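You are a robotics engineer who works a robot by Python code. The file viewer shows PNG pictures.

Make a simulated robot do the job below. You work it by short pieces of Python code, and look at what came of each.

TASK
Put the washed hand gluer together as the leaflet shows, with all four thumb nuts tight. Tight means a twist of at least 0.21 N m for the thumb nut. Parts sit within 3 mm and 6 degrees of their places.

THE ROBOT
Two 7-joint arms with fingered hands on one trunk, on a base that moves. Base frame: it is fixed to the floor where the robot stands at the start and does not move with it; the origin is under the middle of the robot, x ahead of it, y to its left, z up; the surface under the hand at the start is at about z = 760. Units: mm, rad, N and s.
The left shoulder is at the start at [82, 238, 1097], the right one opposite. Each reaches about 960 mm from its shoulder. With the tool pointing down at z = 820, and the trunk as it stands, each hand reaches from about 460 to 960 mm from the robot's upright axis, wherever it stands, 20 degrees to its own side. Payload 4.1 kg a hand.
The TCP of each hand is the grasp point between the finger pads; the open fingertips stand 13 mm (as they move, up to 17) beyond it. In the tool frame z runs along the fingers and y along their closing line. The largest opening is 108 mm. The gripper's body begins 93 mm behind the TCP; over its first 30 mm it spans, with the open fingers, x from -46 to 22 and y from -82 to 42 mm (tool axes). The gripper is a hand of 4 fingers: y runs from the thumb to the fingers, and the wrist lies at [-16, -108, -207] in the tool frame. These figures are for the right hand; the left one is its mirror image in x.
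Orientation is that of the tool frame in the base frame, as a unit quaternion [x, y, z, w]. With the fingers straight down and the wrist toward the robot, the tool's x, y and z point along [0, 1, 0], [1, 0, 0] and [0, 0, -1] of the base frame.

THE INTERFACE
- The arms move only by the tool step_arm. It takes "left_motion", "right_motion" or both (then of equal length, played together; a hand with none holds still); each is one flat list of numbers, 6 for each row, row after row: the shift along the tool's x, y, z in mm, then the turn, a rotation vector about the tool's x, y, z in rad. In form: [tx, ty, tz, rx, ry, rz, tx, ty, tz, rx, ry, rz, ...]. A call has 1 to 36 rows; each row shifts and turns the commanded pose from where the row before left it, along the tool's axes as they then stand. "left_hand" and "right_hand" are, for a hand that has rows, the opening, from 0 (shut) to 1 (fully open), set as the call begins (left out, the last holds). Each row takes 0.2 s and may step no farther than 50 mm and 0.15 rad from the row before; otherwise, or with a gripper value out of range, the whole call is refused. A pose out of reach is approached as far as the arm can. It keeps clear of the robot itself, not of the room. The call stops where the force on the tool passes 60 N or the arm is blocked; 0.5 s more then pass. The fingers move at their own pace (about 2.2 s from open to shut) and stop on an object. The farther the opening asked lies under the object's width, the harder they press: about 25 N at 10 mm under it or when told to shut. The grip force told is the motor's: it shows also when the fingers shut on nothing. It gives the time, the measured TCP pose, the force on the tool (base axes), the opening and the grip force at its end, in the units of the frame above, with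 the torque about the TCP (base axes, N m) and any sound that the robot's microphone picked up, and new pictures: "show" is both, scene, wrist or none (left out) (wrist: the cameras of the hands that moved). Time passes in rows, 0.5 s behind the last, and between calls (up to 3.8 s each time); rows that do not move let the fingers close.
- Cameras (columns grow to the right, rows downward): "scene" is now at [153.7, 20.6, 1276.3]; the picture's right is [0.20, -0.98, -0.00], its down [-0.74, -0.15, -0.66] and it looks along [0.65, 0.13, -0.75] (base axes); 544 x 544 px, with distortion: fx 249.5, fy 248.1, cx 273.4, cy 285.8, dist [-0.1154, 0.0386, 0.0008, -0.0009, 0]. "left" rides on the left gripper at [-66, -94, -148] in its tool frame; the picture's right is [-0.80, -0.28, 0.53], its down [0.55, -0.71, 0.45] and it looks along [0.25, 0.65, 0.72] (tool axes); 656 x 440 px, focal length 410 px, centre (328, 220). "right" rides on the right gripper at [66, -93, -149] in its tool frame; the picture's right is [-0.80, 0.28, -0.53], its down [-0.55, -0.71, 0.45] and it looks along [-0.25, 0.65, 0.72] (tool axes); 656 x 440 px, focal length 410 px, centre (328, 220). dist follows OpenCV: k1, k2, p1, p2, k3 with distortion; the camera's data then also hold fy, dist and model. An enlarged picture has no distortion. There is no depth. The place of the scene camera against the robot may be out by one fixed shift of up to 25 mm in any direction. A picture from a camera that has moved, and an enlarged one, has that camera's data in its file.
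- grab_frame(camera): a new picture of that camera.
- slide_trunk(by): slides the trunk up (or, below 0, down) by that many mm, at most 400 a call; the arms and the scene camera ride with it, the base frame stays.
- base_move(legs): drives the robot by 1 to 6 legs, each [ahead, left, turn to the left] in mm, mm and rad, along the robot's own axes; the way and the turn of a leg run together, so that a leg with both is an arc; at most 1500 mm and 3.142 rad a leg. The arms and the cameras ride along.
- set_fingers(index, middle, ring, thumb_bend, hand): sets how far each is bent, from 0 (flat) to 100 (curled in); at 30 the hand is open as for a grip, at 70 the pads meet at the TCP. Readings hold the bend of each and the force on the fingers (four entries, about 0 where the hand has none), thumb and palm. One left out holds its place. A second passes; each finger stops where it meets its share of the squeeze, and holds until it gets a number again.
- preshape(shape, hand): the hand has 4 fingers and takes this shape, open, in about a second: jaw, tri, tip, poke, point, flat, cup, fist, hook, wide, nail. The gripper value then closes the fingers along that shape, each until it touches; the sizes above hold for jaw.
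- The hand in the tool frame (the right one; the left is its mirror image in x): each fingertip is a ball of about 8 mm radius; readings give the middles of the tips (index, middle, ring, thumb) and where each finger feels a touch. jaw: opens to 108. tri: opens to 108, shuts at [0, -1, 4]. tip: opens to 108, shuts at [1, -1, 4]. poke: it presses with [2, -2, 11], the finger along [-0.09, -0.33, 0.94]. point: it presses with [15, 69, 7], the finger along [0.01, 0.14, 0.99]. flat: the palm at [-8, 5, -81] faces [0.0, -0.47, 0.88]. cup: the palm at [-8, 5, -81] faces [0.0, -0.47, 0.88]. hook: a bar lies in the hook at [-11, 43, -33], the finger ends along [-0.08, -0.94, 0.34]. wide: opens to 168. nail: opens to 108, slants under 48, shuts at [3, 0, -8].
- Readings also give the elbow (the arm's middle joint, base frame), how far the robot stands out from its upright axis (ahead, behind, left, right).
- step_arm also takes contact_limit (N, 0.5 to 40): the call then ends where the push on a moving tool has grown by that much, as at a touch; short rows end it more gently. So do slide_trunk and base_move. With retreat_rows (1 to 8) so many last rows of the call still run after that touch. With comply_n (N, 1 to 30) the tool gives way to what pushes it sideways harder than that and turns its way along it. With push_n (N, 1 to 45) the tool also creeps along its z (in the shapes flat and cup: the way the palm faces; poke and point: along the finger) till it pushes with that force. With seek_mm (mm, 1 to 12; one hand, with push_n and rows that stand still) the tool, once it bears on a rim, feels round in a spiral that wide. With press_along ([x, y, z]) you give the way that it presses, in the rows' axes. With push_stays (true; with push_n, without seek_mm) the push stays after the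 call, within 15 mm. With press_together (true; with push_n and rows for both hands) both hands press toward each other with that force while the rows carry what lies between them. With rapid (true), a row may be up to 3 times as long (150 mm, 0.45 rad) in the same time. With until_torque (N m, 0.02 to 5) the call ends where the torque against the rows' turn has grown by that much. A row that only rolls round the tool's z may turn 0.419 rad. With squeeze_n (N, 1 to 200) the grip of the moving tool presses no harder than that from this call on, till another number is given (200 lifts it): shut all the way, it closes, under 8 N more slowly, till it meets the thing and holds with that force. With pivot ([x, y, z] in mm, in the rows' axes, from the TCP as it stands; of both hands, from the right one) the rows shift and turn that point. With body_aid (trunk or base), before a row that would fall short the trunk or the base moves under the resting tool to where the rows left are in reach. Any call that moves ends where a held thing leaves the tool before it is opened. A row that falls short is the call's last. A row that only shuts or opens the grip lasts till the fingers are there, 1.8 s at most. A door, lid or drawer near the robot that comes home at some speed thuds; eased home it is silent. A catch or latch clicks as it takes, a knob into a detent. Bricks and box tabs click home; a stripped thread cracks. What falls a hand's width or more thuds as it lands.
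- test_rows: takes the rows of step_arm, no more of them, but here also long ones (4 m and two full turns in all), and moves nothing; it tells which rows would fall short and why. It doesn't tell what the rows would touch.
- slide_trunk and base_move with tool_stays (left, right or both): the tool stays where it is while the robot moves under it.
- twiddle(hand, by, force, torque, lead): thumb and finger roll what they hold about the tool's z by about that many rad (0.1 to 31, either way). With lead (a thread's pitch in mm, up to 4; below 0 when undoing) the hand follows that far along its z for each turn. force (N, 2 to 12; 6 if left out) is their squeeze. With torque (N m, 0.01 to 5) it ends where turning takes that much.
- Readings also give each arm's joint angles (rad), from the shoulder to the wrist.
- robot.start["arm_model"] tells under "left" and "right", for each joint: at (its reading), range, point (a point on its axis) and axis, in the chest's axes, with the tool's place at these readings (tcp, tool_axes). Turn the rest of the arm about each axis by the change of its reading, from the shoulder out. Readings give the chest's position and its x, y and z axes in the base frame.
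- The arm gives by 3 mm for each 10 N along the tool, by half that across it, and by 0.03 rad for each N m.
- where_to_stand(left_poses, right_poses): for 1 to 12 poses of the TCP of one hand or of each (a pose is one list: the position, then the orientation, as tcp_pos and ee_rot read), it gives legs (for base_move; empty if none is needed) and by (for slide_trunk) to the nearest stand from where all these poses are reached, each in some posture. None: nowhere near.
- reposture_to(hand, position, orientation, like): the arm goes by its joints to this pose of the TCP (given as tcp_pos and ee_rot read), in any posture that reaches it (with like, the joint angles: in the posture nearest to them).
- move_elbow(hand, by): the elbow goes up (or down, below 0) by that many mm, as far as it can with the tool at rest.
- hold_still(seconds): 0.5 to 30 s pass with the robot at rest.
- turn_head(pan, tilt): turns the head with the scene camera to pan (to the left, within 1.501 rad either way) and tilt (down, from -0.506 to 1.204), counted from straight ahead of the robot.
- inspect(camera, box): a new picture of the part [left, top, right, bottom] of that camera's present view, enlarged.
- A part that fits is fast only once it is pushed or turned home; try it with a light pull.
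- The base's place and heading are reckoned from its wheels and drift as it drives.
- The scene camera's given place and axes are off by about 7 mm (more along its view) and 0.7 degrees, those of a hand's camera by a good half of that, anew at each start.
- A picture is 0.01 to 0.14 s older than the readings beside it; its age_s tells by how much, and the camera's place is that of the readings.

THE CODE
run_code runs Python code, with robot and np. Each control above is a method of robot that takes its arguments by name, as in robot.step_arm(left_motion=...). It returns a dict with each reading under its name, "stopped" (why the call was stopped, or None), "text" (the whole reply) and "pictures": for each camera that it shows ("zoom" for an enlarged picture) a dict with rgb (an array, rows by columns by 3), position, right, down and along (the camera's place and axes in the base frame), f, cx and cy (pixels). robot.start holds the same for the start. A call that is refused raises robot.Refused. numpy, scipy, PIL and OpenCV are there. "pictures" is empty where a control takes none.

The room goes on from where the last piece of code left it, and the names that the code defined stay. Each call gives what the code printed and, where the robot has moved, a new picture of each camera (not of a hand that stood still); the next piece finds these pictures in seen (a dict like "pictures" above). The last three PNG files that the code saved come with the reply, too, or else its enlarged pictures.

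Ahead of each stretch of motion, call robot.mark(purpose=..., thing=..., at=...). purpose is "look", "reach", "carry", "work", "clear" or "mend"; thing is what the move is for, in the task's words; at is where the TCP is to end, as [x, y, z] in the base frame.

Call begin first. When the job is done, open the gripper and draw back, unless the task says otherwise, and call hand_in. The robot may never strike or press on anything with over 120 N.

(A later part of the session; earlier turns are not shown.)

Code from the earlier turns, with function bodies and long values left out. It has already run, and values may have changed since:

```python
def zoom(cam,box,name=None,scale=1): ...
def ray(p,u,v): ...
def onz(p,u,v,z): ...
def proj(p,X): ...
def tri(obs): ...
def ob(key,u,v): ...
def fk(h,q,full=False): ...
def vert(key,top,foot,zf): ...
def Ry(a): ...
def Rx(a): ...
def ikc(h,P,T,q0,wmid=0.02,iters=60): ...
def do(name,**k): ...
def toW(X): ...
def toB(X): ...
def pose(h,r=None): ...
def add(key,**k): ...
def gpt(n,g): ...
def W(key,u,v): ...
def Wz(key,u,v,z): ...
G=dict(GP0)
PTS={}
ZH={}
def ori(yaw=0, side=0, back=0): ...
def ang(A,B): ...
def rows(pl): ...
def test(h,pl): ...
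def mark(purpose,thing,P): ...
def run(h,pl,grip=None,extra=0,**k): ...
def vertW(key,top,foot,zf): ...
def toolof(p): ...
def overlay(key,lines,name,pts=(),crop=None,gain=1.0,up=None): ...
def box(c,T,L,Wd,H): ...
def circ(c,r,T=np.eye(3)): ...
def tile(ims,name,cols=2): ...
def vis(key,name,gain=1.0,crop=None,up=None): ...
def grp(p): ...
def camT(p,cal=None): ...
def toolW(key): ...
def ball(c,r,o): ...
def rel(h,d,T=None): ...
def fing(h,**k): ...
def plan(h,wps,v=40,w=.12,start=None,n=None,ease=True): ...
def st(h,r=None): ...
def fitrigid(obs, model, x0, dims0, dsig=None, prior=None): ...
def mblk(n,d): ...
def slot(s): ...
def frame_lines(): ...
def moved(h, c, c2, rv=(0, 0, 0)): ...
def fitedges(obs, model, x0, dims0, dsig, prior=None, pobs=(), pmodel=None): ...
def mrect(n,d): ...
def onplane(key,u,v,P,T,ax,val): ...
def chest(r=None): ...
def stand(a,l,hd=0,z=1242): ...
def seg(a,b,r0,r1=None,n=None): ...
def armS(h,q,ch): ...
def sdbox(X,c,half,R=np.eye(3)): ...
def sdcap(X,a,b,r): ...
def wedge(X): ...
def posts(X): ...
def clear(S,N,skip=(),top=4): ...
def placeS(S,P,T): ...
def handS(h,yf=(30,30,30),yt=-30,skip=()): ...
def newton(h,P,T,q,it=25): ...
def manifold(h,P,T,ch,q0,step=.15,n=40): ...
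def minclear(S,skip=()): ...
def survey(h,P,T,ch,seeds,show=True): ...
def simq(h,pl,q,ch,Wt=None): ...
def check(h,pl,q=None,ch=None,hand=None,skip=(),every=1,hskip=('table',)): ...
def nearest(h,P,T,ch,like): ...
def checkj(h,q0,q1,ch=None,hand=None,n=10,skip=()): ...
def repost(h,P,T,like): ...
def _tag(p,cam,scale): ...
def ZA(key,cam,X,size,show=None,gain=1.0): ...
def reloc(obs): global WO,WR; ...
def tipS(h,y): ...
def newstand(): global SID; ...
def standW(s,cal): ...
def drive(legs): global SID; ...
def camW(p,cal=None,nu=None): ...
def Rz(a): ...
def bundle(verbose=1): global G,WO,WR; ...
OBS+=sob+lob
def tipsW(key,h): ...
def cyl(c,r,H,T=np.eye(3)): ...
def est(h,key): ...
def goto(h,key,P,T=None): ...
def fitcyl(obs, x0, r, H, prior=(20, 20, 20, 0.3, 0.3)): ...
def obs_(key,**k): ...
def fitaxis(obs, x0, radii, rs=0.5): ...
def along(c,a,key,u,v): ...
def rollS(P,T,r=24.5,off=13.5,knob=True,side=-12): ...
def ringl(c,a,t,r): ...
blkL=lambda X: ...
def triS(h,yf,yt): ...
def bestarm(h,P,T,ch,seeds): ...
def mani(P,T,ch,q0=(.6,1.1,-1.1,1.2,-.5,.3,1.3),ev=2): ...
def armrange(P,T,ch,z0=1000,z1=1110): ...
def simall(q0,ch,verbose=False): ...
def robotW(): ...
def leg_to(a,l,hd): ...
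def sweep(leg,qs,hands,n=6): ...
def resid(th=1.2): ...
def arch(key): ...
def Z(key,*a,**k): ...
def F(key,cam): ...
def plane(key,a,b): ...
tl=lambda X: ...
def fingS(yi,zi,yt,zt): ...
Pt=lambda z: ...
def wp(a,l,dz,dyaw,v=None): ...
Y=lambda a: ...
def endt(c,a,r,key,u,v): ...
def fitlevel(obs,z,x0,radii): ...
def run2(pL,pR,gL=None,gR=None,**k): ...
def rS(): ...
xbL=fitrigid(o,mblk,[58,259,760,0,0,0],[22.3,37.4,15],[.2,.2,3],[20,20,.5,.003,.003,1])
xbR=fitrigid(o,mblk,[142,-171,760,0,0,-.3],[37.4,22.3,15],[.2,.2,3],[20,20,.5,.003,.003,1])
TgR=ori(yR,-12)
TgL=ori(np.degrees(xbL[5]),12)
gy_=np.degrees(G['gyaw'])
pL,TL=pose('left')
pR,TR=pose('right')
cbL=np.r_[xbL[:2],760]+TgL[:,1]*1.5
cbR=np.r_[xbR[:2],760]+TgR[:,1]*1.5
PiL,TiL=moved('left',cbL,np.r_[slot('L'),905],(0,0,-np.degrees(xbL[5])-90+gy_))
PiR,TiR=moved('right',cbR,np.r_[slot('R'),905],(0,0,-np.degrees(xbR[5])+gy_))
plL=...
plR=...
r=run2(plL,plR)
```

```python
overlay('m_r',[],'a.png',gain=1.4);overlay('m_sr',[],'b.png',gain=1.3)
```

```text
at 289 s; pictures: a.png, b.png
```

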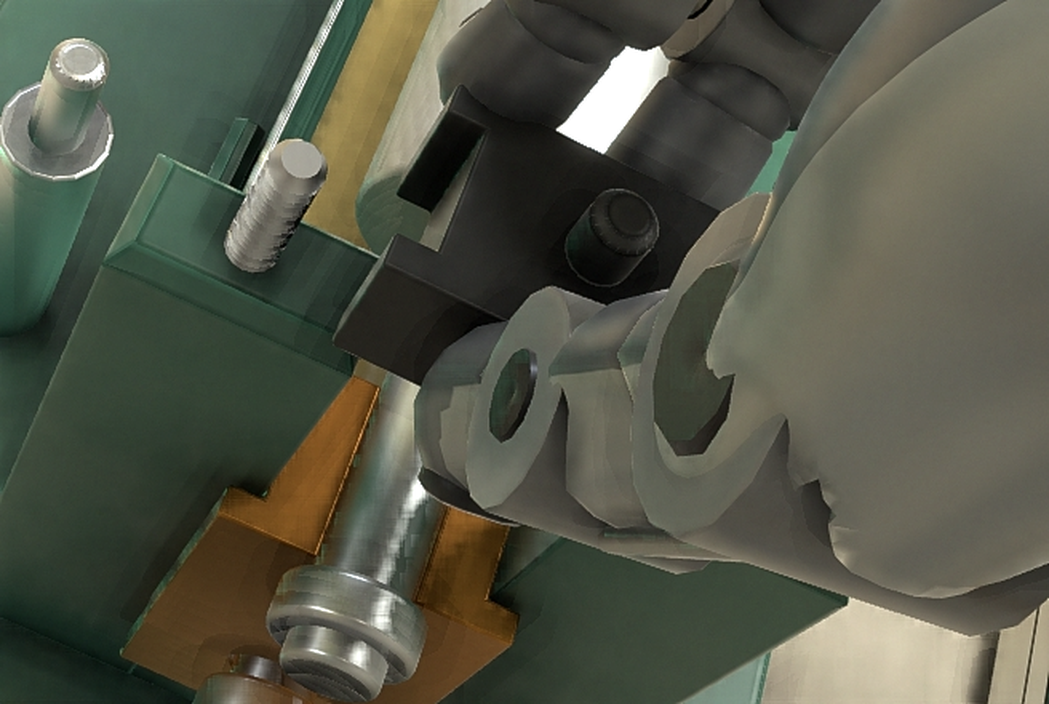

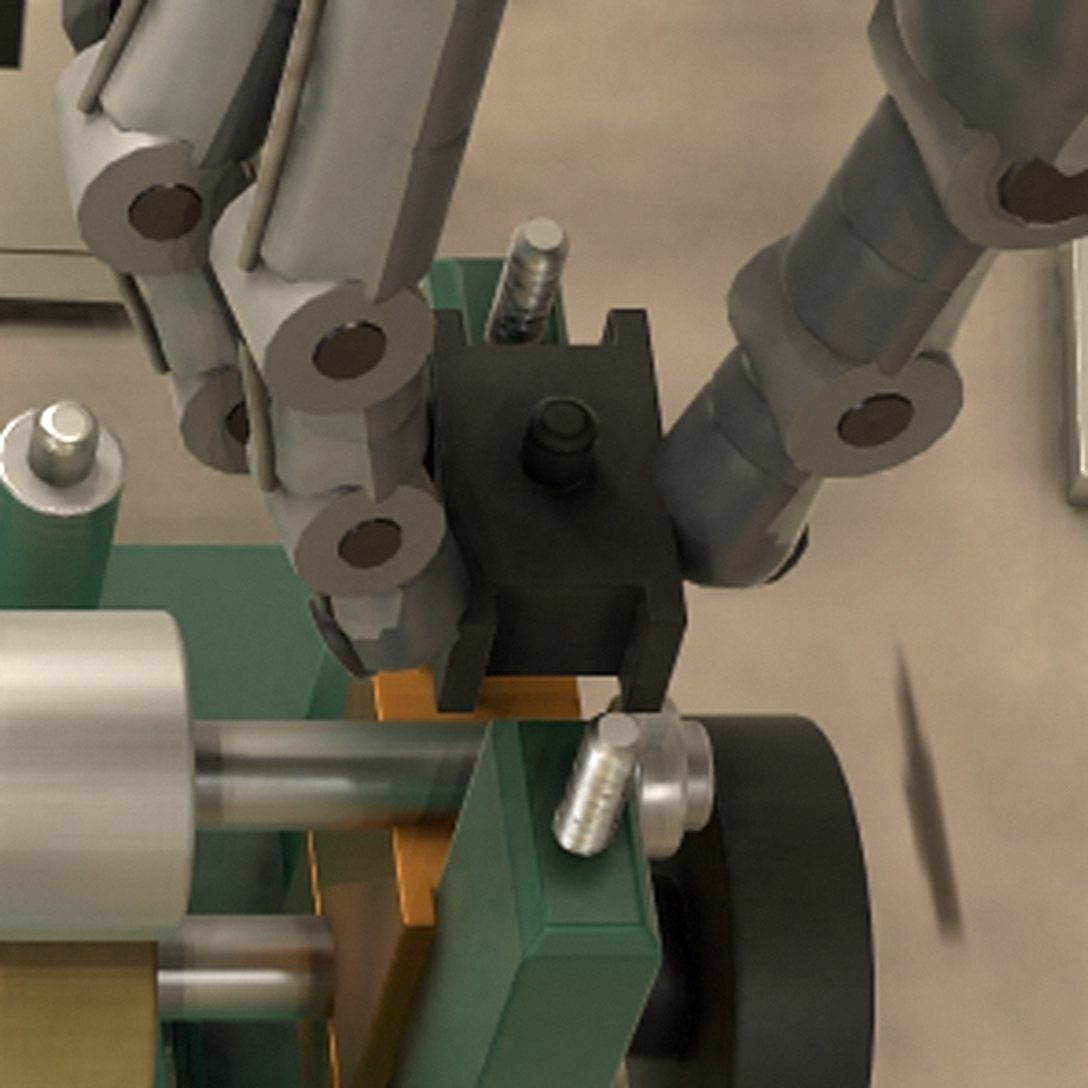

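```python
add('m_sl',stud_LB=(585,235),stud_LF=(507,730),pcham_LFo=(467,960),pcham_LFi=(597,963),pin_LB=(1070,422))
add('m_l',stud_LF=(760,166),pin_LF=(951,77),pcham_LFo=(950,265),pcham_LFi=(891,163),pcham_LBo=(253,630))
add('m_sr',stud_RB=(543,236),stud_RF=(619,732),pcham_RFo=(660,958),pcham_RFi=(528,957),pin_RB=(64,419))
add('m_r',stud_RF=(301,159),pin_RF=(80,59),pcham_RFo=(104,264),pcham_RFi=(160,153),pcham_RBo=(847,601),picham_RFo=(354,374))
bundle(1)
mb=lambda n,d:[0,0,24.5] if n=='pin' else mblk(n,d)
xl=fitrigid(obs_('m_sl',BLt=(458,316),FLt=(407,629),FRt=(636,630),FLb=(438,720),FRb=(661,722),pin=(531,425))+obs_('m_l',FRt=(622,107),FLt=(703,281),FLb=(749,360),pin=(460,237)),mb,[-11,143,905,0,0,0],[37.4,22.2,17],[.15,.15,.3])
xr=fitrigid(obs_('m_sr',BRt=(645,309),FRt=(686,624),FLb=(437,712),FRb=(662,712),pin=(566,418))+obs_('m_r',FLt=(461,85),FRt=(381,262),FRb=(333,345),pin=(631,214)),mb,[-14,-127,905,0,0,0],[37.4,22.2,17],[.15,.15,.3])
print(slot('L'),slot('R'),np.degrees(G['gyaw']))
```

```text
d5 [ 0.13 -1.04  2.32] +- [0.37 0.52 0.78]
{'gx': -12.7, 'gy': 7.9, 'gyaw': -0.0095, 'zb': 776.0, 'sz': 918.8} rms 0.29
  off ('m_l', 'pcham_LBo', 253, 630) [-2.4  -2.11]
pos [-12.83 142.82 904.72] rot deg [1.96 0.08 0.05] dims [37.48 22.28 16.99] 
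  sd [0.2  0.23 0.26] [0.68 0.6  0.43] res [0.14 0.25 0.11 0.42 0.46 0.47 0.05 0.19 0.29 0.57]
pos [ -13.88 -124.9   904.29] rot deg [-2.6  -0.87 -1.86] dims [37.49 22.29 16.91] 
  sd [0.21 0.24 0.28] [0.77 0.64 0.48] res [0.11 0.08 0.35 0.27 0.55 0.1  0.37 0.46 0.46]
[-11.45 142.87] [ -14.   -127.09] -0.5414753574837059
at 289 s; pictures: none, as the robot has not moved
```

```python
OBS[:]=[o for o in OBS if not(o[0]=='m_l' and o[1]=='pcham_LBo')];bundle(0)
xl=fitrigid(obs_('m_sl',BLt=(458,316),FLt=(407,629),FRt=(636,630),FLb=(438,720),FRb=(661,722),pin=(531,425))+obs_('m_l',FRt=(622,107),FLt=(703,281),FLb=(749,360),pin=(460,237)),mb,[-11,143,905,0,0,0],[37.4,22.2,17],[.15,.15,.3])
pls={}
for hh,x,s in(('left',xl,'L'),('right',xr,'R')):
    rv=-np.degrees(x[3:6])*[.85,.85,1]+[0,0,np.degrees(G['gyaw'])]
    P1,T1=moved(hh,x[:3],np.r_[slot(s),901],rv);pl=plan(hh,[(P1,T1)],n=2,ease=False)
    pls[hh]=pl+[(P1+[0,0,-d],T1) for d in(2,4.5,7,10,14,19,24,29,32.5,35.5)]
mark('carry','black pressure block',pls['right'][-1][0])
r=run2(pls['left'],pls['right'],contact_limit=3)
ZA('n_l','left',np.r_[slot('L'),868],150,'a.png',gain=1.5);ZA('n_r','right',np.r_[slot('R'),868],150,'b.png',gain=1.5)
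```

```text
pos [-12.75 142.91 904.48] rot deg [ 1.88 -0.02  0.05] dims [37.5  22.28 17.01] 
  sd [0.19 0.23 0.26] [0.68 0.6  0.43] res [0.16 0.12 0.15 0.33 0.41 0.53 0.17 0.03 0.27 0.36]
STOPPED: stopped in row 12 (right hand): the force on the tool changed by as much as was asked; the commanded pose now lies on the row's line, as far along as the tool got
left t 291.8 P [ -8.74 147.7  883.4 ] F [-0.68 -1.01 -0.9 ] M [-0.01  0.    0.  ] w 20.9 grip 10.8 ff [5.1, 5.9, 0.0, 0.1, 11.0, 0.0]
   q [1.319, 1.122, -1.676, 2.077, 2.032, -0.613, -0.719] elbow [-113.46  498.93 1269.5 ] chest z 1246.5
   left_touch [[-11.6, 16.5, 7.2], [9.0, 16.9, 6.4], None, [-0.5, -5.5, 4.8]]
   err [ 0.92  0.04 -0.59] rot deg [ 0.23  0.03 -0.21]
right t 291.8 P [ -15.39 -131.84  884.8 ] F [ 0.51  0.65 -0.3 ] M [-0.03 -0.01  0.  ] w 21.2 grip 11.3 ff [5.0, 6.3, 0.1, 0.0, 11.9, 0.1]
   q [1.196, 1.089, -1.522, 2.105, 1.883, -0.67, -0.565] elbow [-119.35 -509.75 1234.8 ] chest z 1246.5
   right_touch [[11.8, 17.0, 5.7], [-9.4, 15.9, 6.8], None, [-0.5, -6.8, 4.7]]
   err [-0.47 -0.24  0.33] rot deg [-0.11 -0.34 -0.22]
    ["stopped in row 12 (right hand): the force on the tool changed by as much as was asked; the commanded pose now lies on the row's line, as far along as the tool got"]
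at 292 s; pictures: scene, right, left, a.png, b.png
```

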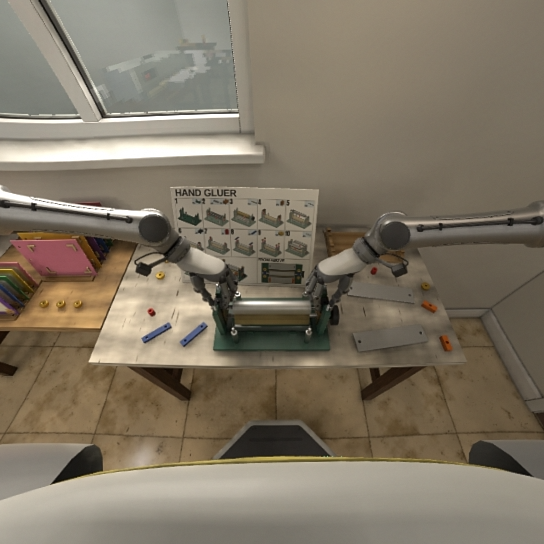

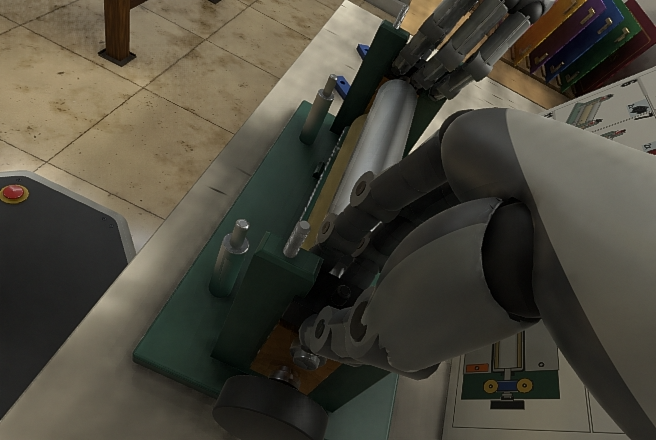

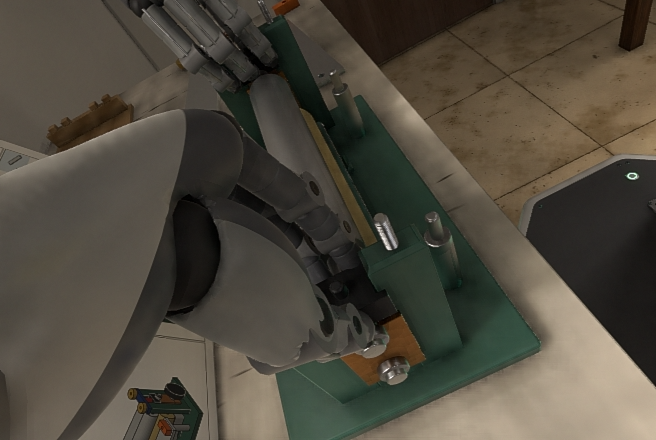

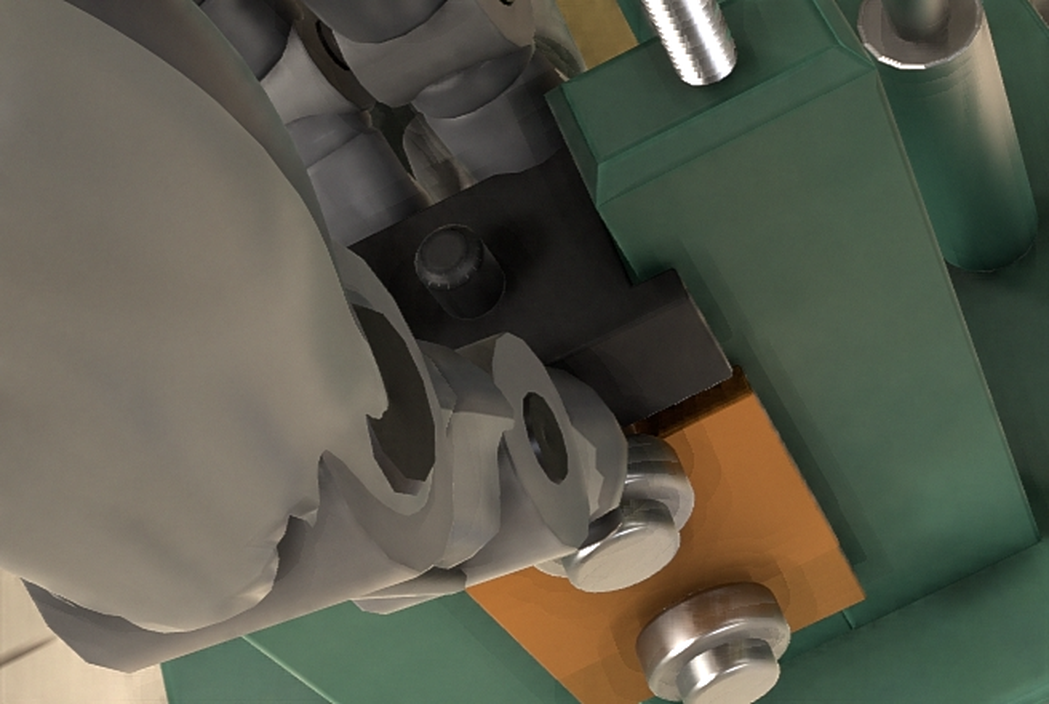

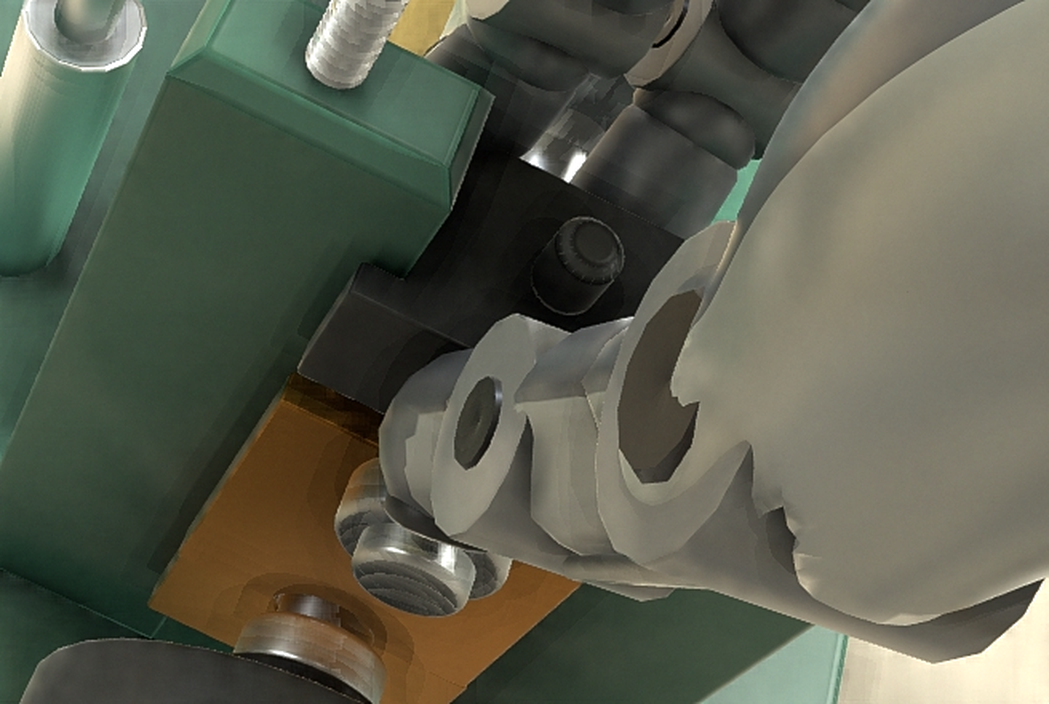

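```python
pls={}
for hh,sg in(('left',1),('right',-1)):
    p,T=pose(hh);pls[hh]=[(p,T)]+[(p+[0,0,1.2],T)]*3+plan(hh,[(p+[0,0,30],T,15),(p+[3,sg*6,62],ori(-sg*90,sg*8),30),(p+[25,sg*70,72],ori(-sg*86,sg*3))],v=35,start=(p+[0,0,1.2],T))[1:]
mark('clear','black pressure block',pls['right'][-1][0])
r=run2(pls['left'],pls['right'],.38,.38)
mark('reach','red sleeve',PTS['red2n'])
do('preshape',shape='tip',hand='left');r=do('preshape',shape='tip',hand='right')
ZA('o_s','scene',[-12,8,850],150,'a.png')
F('o_l','left');overlay('o_l',[],'b.png',up=1.6,gain=1.3);F('o_r','right');overlay('o_r',[],'c.png',up=1.6,gain=1.3)
```

```text
left t 294.2 P [ 14.6  219.56 957.1 ] F [-0.72  0.11 -0.7 ] M [ 0.01 -0.   -0.01] w 41.7 grip 0.2 ff [0.0, 0.0, 0.0, 0.1, 0.0, 0.0]
   q [1.389, 1.375, -1.637, 2.194, 1.977, -0.627, -0.693] elbow [-181.49  545.57 1321.5 ] chest z 1249.6
   err [-1.65  1.86  1.7 ] rot deg [-0.09 -0.14  0.08]
right t 294.2 P [   9.98 -203.21  954.1 ] F [-0.28  0.35  0.6 ] M [ 0.01 -0.04 -0.03] w 41.9 grip 0.0 ff [0.0, 0.0, 0.0, 0.0, 0.1, 0.0]
   q [1.246, 1.326, -1.459, 2.218, 1.845, -0.693, -0.552] elbow [-175.76 -558.12 1290.2 ] chest z 1249.6
   err [ 0.37 -1.37 -2.7 ] rot deg [0.08 0.48 0.2 ]
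at 298 s; pictures: scene, right, left, a.png, b.png, c.png
```

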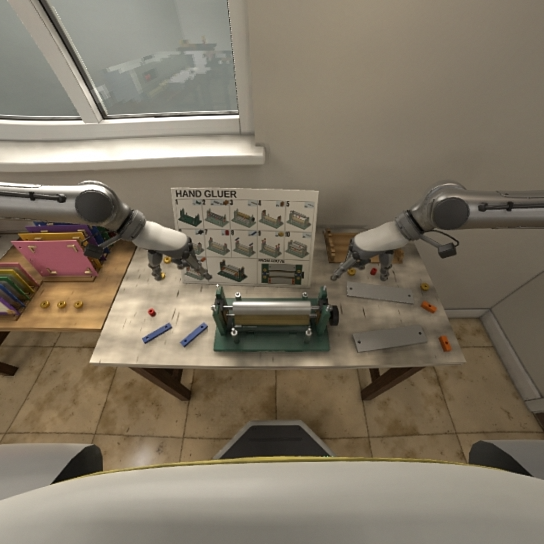

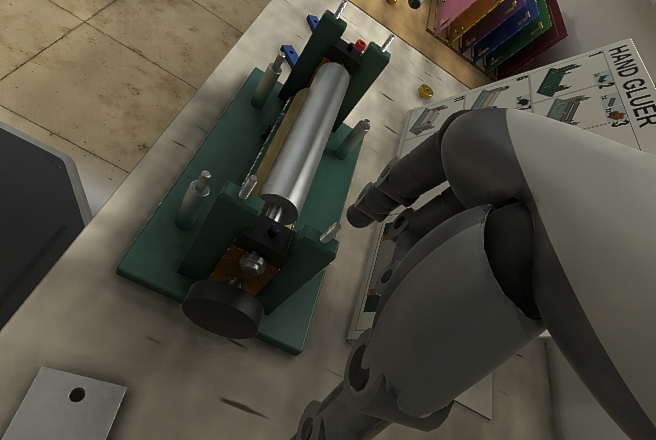

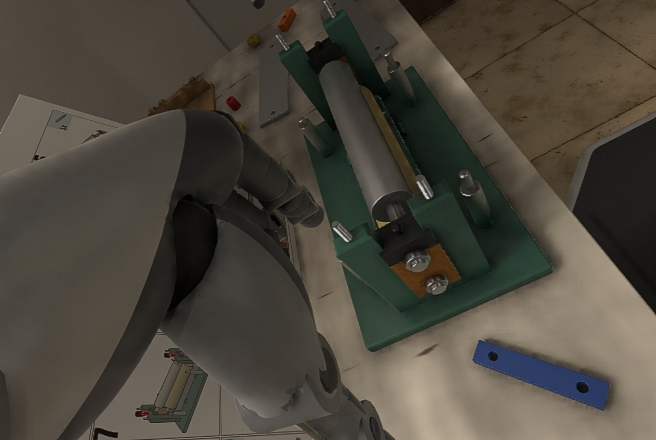

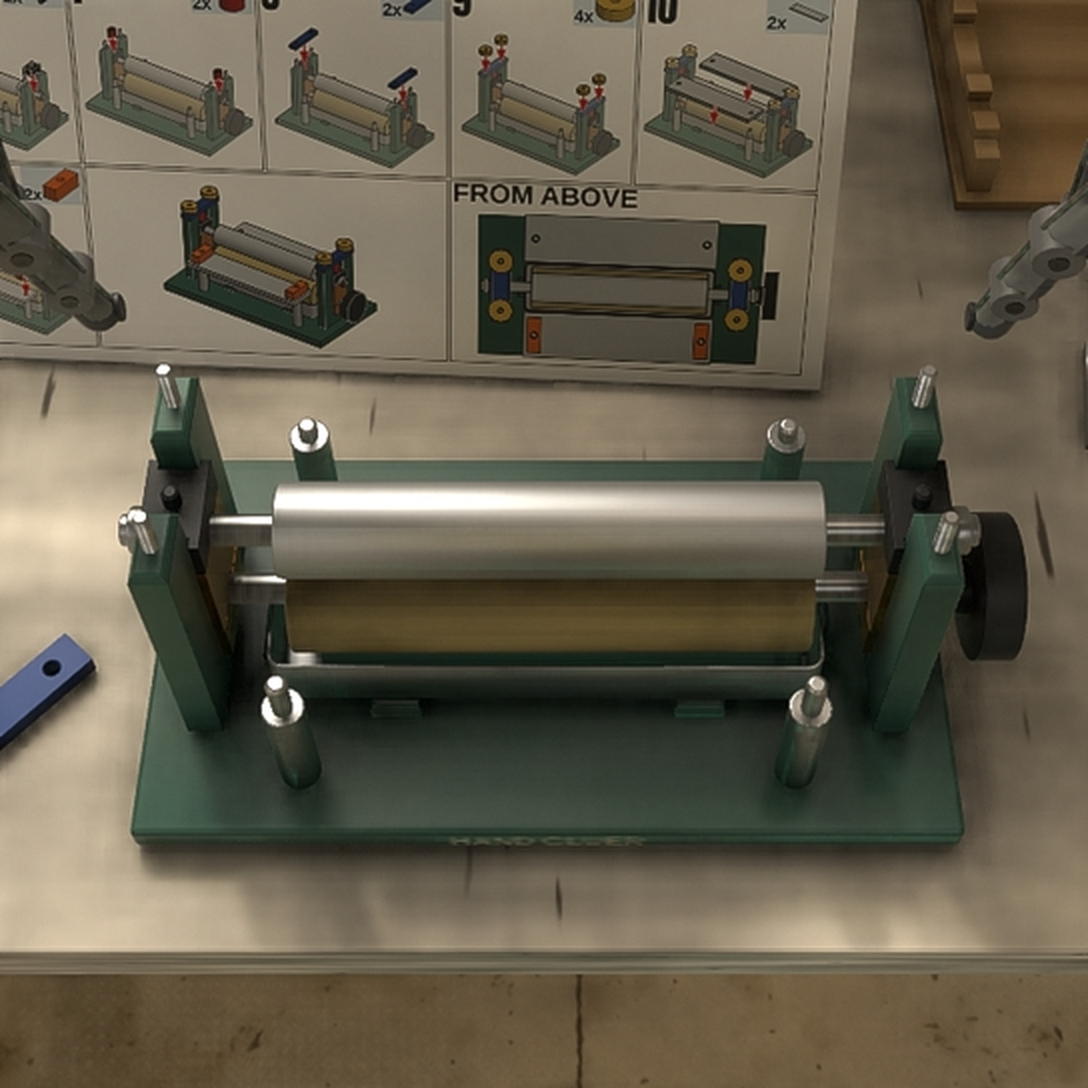

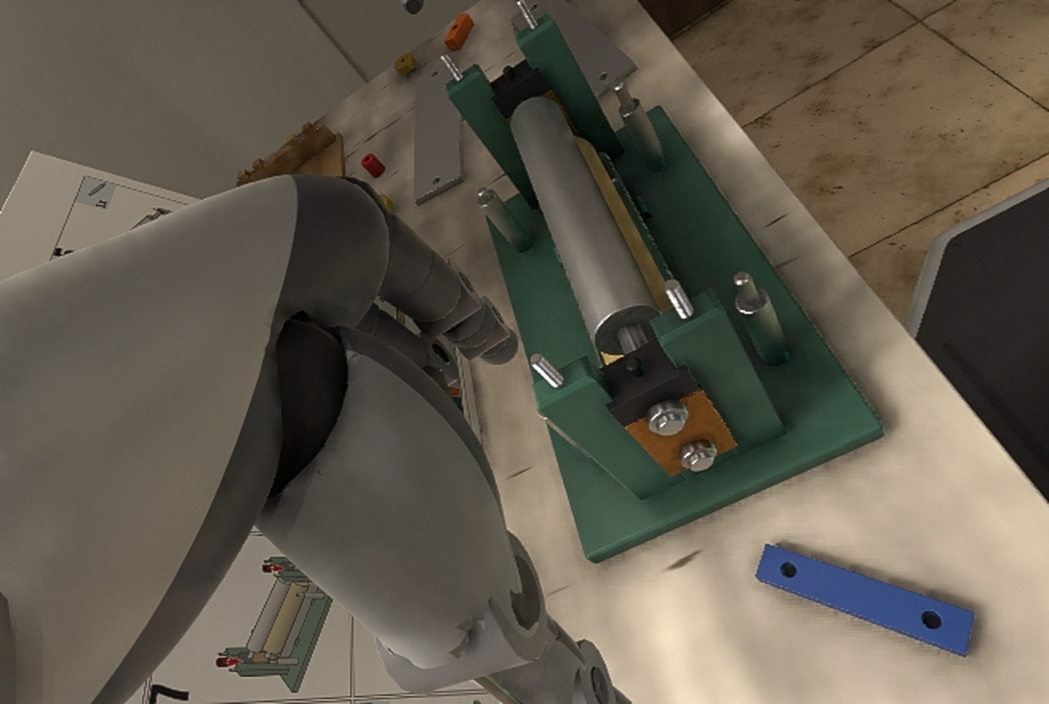

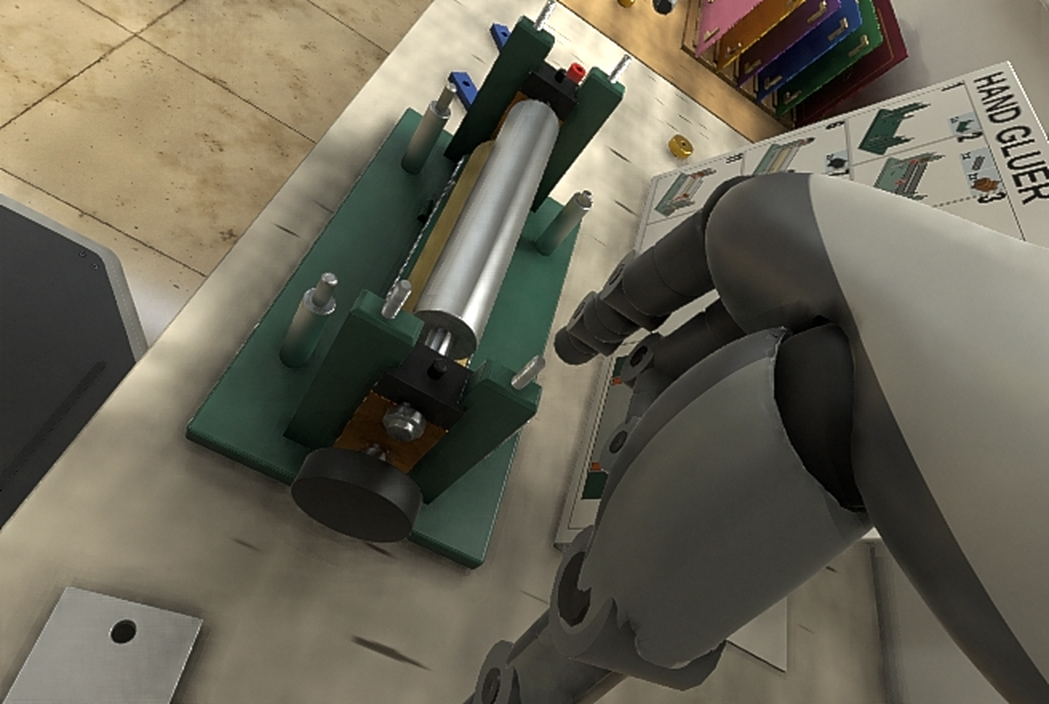

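```python
print(G)
print({k:np.round(v,1).tolist() for k,v in PTS.items() if any(s in k for s in ['red','nut','or','b1','b2','p1','p2'])})
for h in ['left','right']:
    P,T=pose(h);print(h,P.round(1));print(T.round(3))
F('s7','scene')
```

```text
{'gx': np.float64(-12.694462691574877), 'gy': np.float64(7.884917353507356), 'gyaw': np.float64(-0.00949879746011166), 'zt': np.float64(760.1841289904313), 'zb': np.float64(776.0153128954724), 'su': np.float64(134.98003955781192), 'sv': np.float64(29.974805000444054), 'sz': np.float64(918.7490262537694), 'pu': np.float64(95.82242143648129), 'pv': np.float64(58.918763948726045), 'pzf': np.float64(852.4661524439581), 'pzb': np.float64(840.4349349851316), 'ph': np.float64(6.874597800019811), 'po': np.float64(42.844903396178616), 'pi': np.float64(14.956566242272395), 'pcz': np.float64(895.7287138445174), 'bz': np.float64(795.5095622822424), 'sbz': np.float64(895.0), 'shz': np.float64(833.0124021874715)}
{'b1a': [-58.8, 366.5, 768.6], 'b1b': [-23.2, 318.1, 768.7], 'b2a': [-66.9, 251.4, 768.8], 'b2b': [-22.7, 210.7, 768.5], 'nut1': [179.1, -264.8, 773.6], 'nut2': [113.8, -505.9, 773.6], 'p1a': [110.7, -249.7, 767.5], 'p1b': [80.7, -439.8, 767.4], 'red1': [24.0, 373.4, 780.0], 'or1': [35.9, -489.9, 775.7], 'or2': [-88.3, -495.3, 776.0], 'p2a': [-74.3, -239.4, 768.0], 'p2b': [-52.7, -430.4, 767.5], 'red2': [371.1, -76.8, 780.0], 'nutA': [368.7, 184.9, 773.9], 'nutB': [371.6, 93.6, 773.9], 'red2n': [179.4, -342.1, 780.1], 'nutAn': [166.7, 381.9, 773.6], 'nutBn': [239.7, 376.5, 773.6]}
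left [ 14.5 219.4 957. ]
[[ 1.    0.07 -0.05]
 [ 0.07 -1.   -0.01]
 [-0.05  0.   -1.  ]]
right [  10.  -202.9  954.2]
[[-1.    0.07 -0.06]
 [ 0.07  1.    0.01]
 [ 0.06  0.   -1.  ]]
at 300 s; pictures: none, as the robot has not moved
```

```python
ZA('kL','left',np.r_[slot('L')[:2],878],130,'a.png')
ZA('kR','right',np.r_[slot('R')[:2],878],130,'b.png')
from PIL import Image
r=robot.grab_frame(camera='scene')
Image.fromarray(r['pictures']['scene']['rgb']).resize((1088,1088),Image.LANCZOS).save('c.png')
print(slot('L'),slot('R'))
```

```text
[-11.41 142.86] [ -13.98 -127.09]
at 304 s; pictures: a.png, b.png, c.png
```

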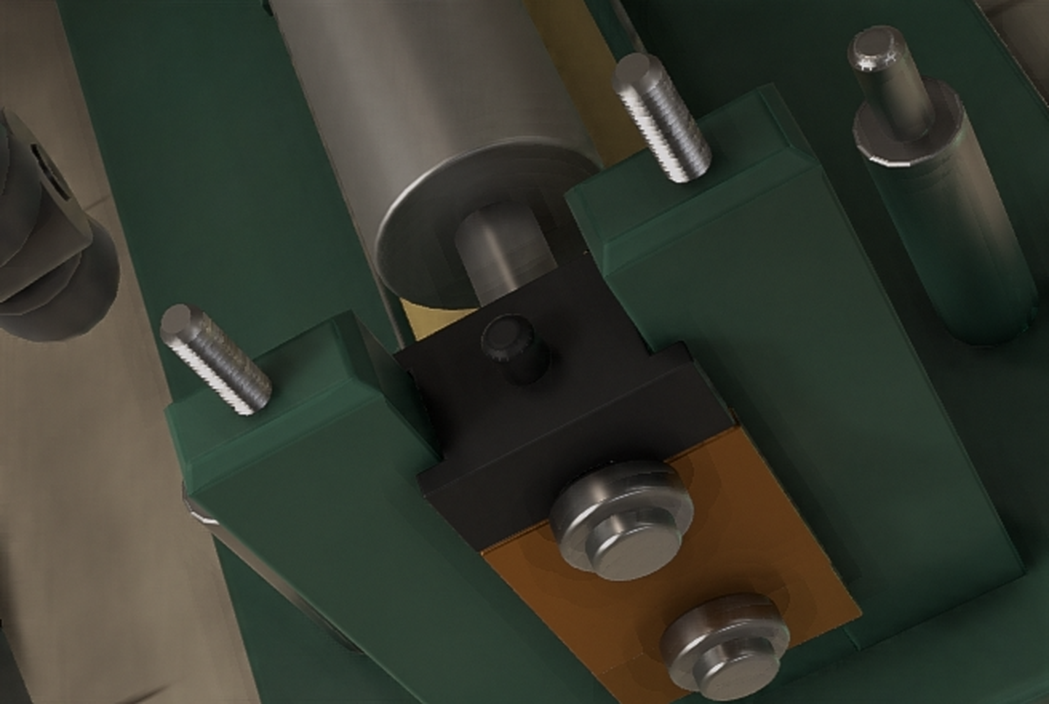

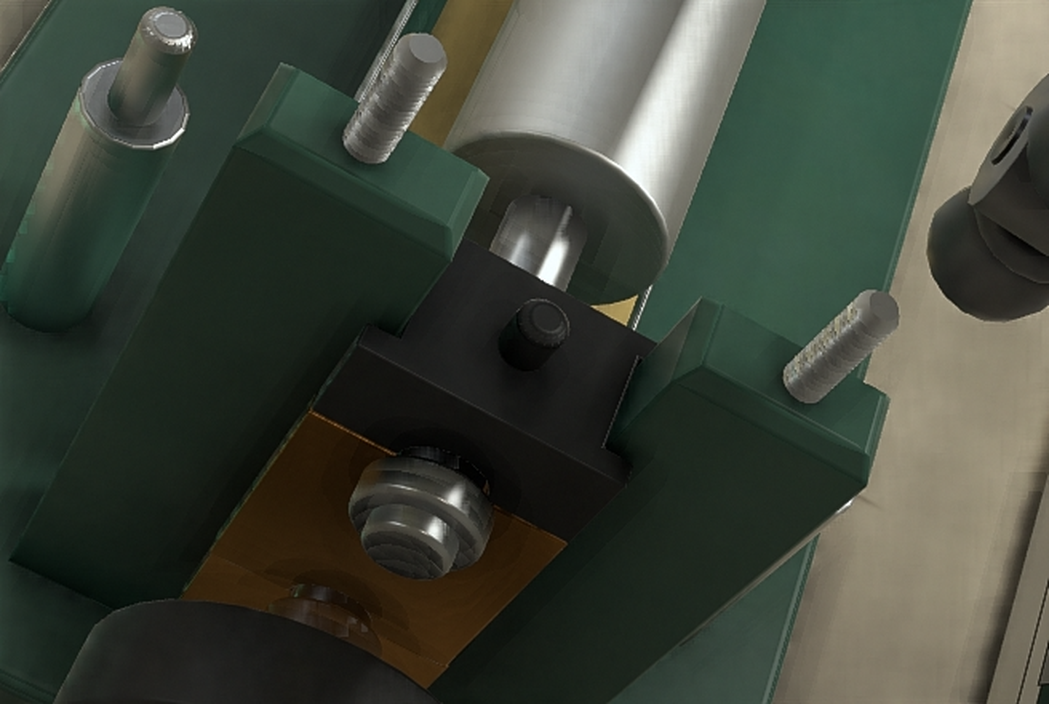

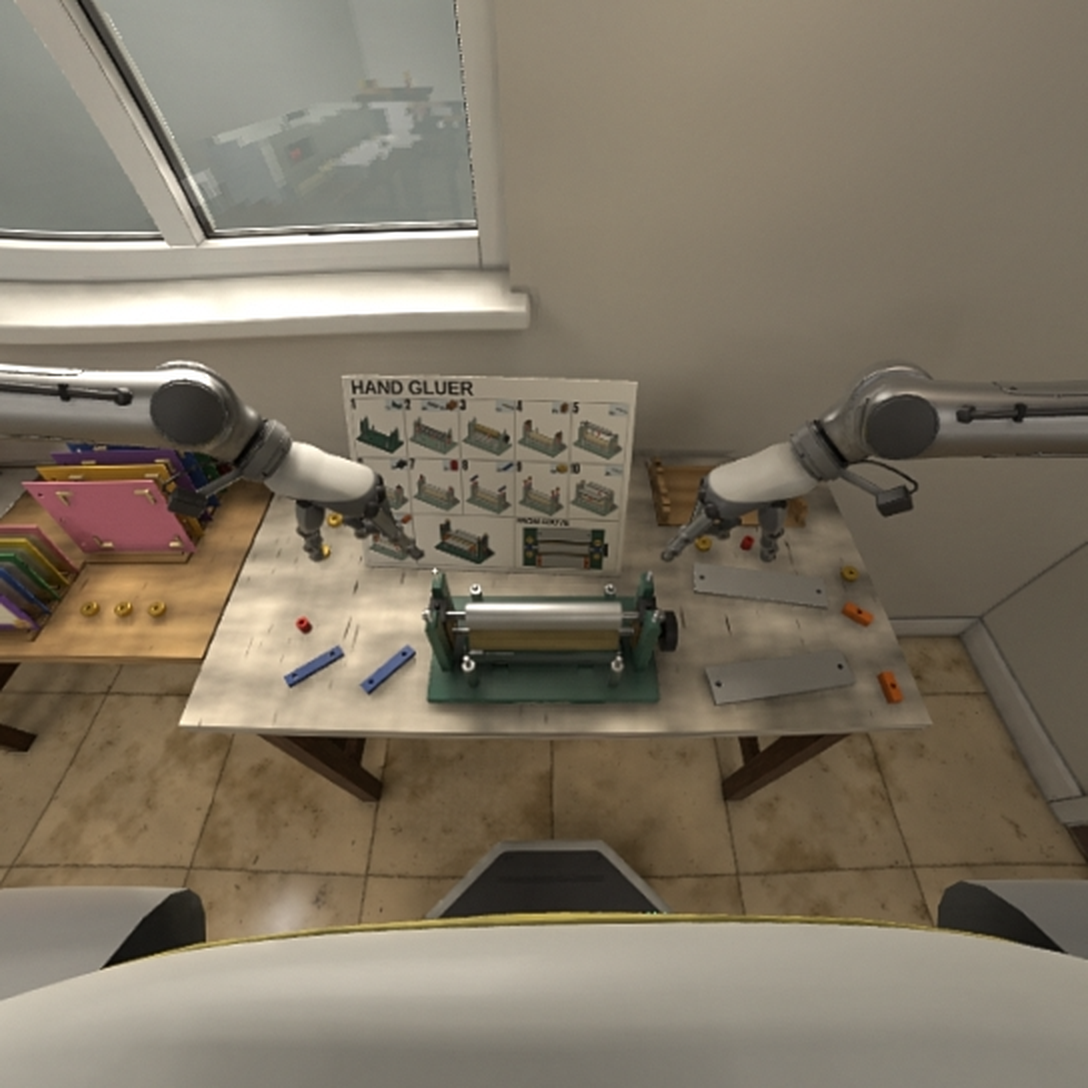

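```python
Z('lf1','scene',[200,222,262,262],'a.png')
Z('lf2','scene',[252,222,318,262],'b.png')
Z('lf3','scene',[210,250,315,292],'c.png')
import os
print(os.getcwd(),[f for f in os.listdir('.') if f.endswith('png')][:80])
print(list(ZH.keys())[:400] if isinstance(ZH,dict) else type(ZH))
```

```text
/workdir/runs/start0 ['a.png', 'c.png', 'b.png']
['low1FLb', 'rackFL', 'tallFLb', 'tallBLb', 'low2FRb', 'low2BRb', 'low2FLb', 'rackFR', 'red2n', 'low2nFLb', 'low2nFRb', 'low2nBLb', 'low2nBRb', 'tRFLb', 'tRFRb', 'tRBLb', 'tallFRb', 'tnFLb', 'tnFRb']
at 308 s; pictures: a.png, b.png, c.png
```

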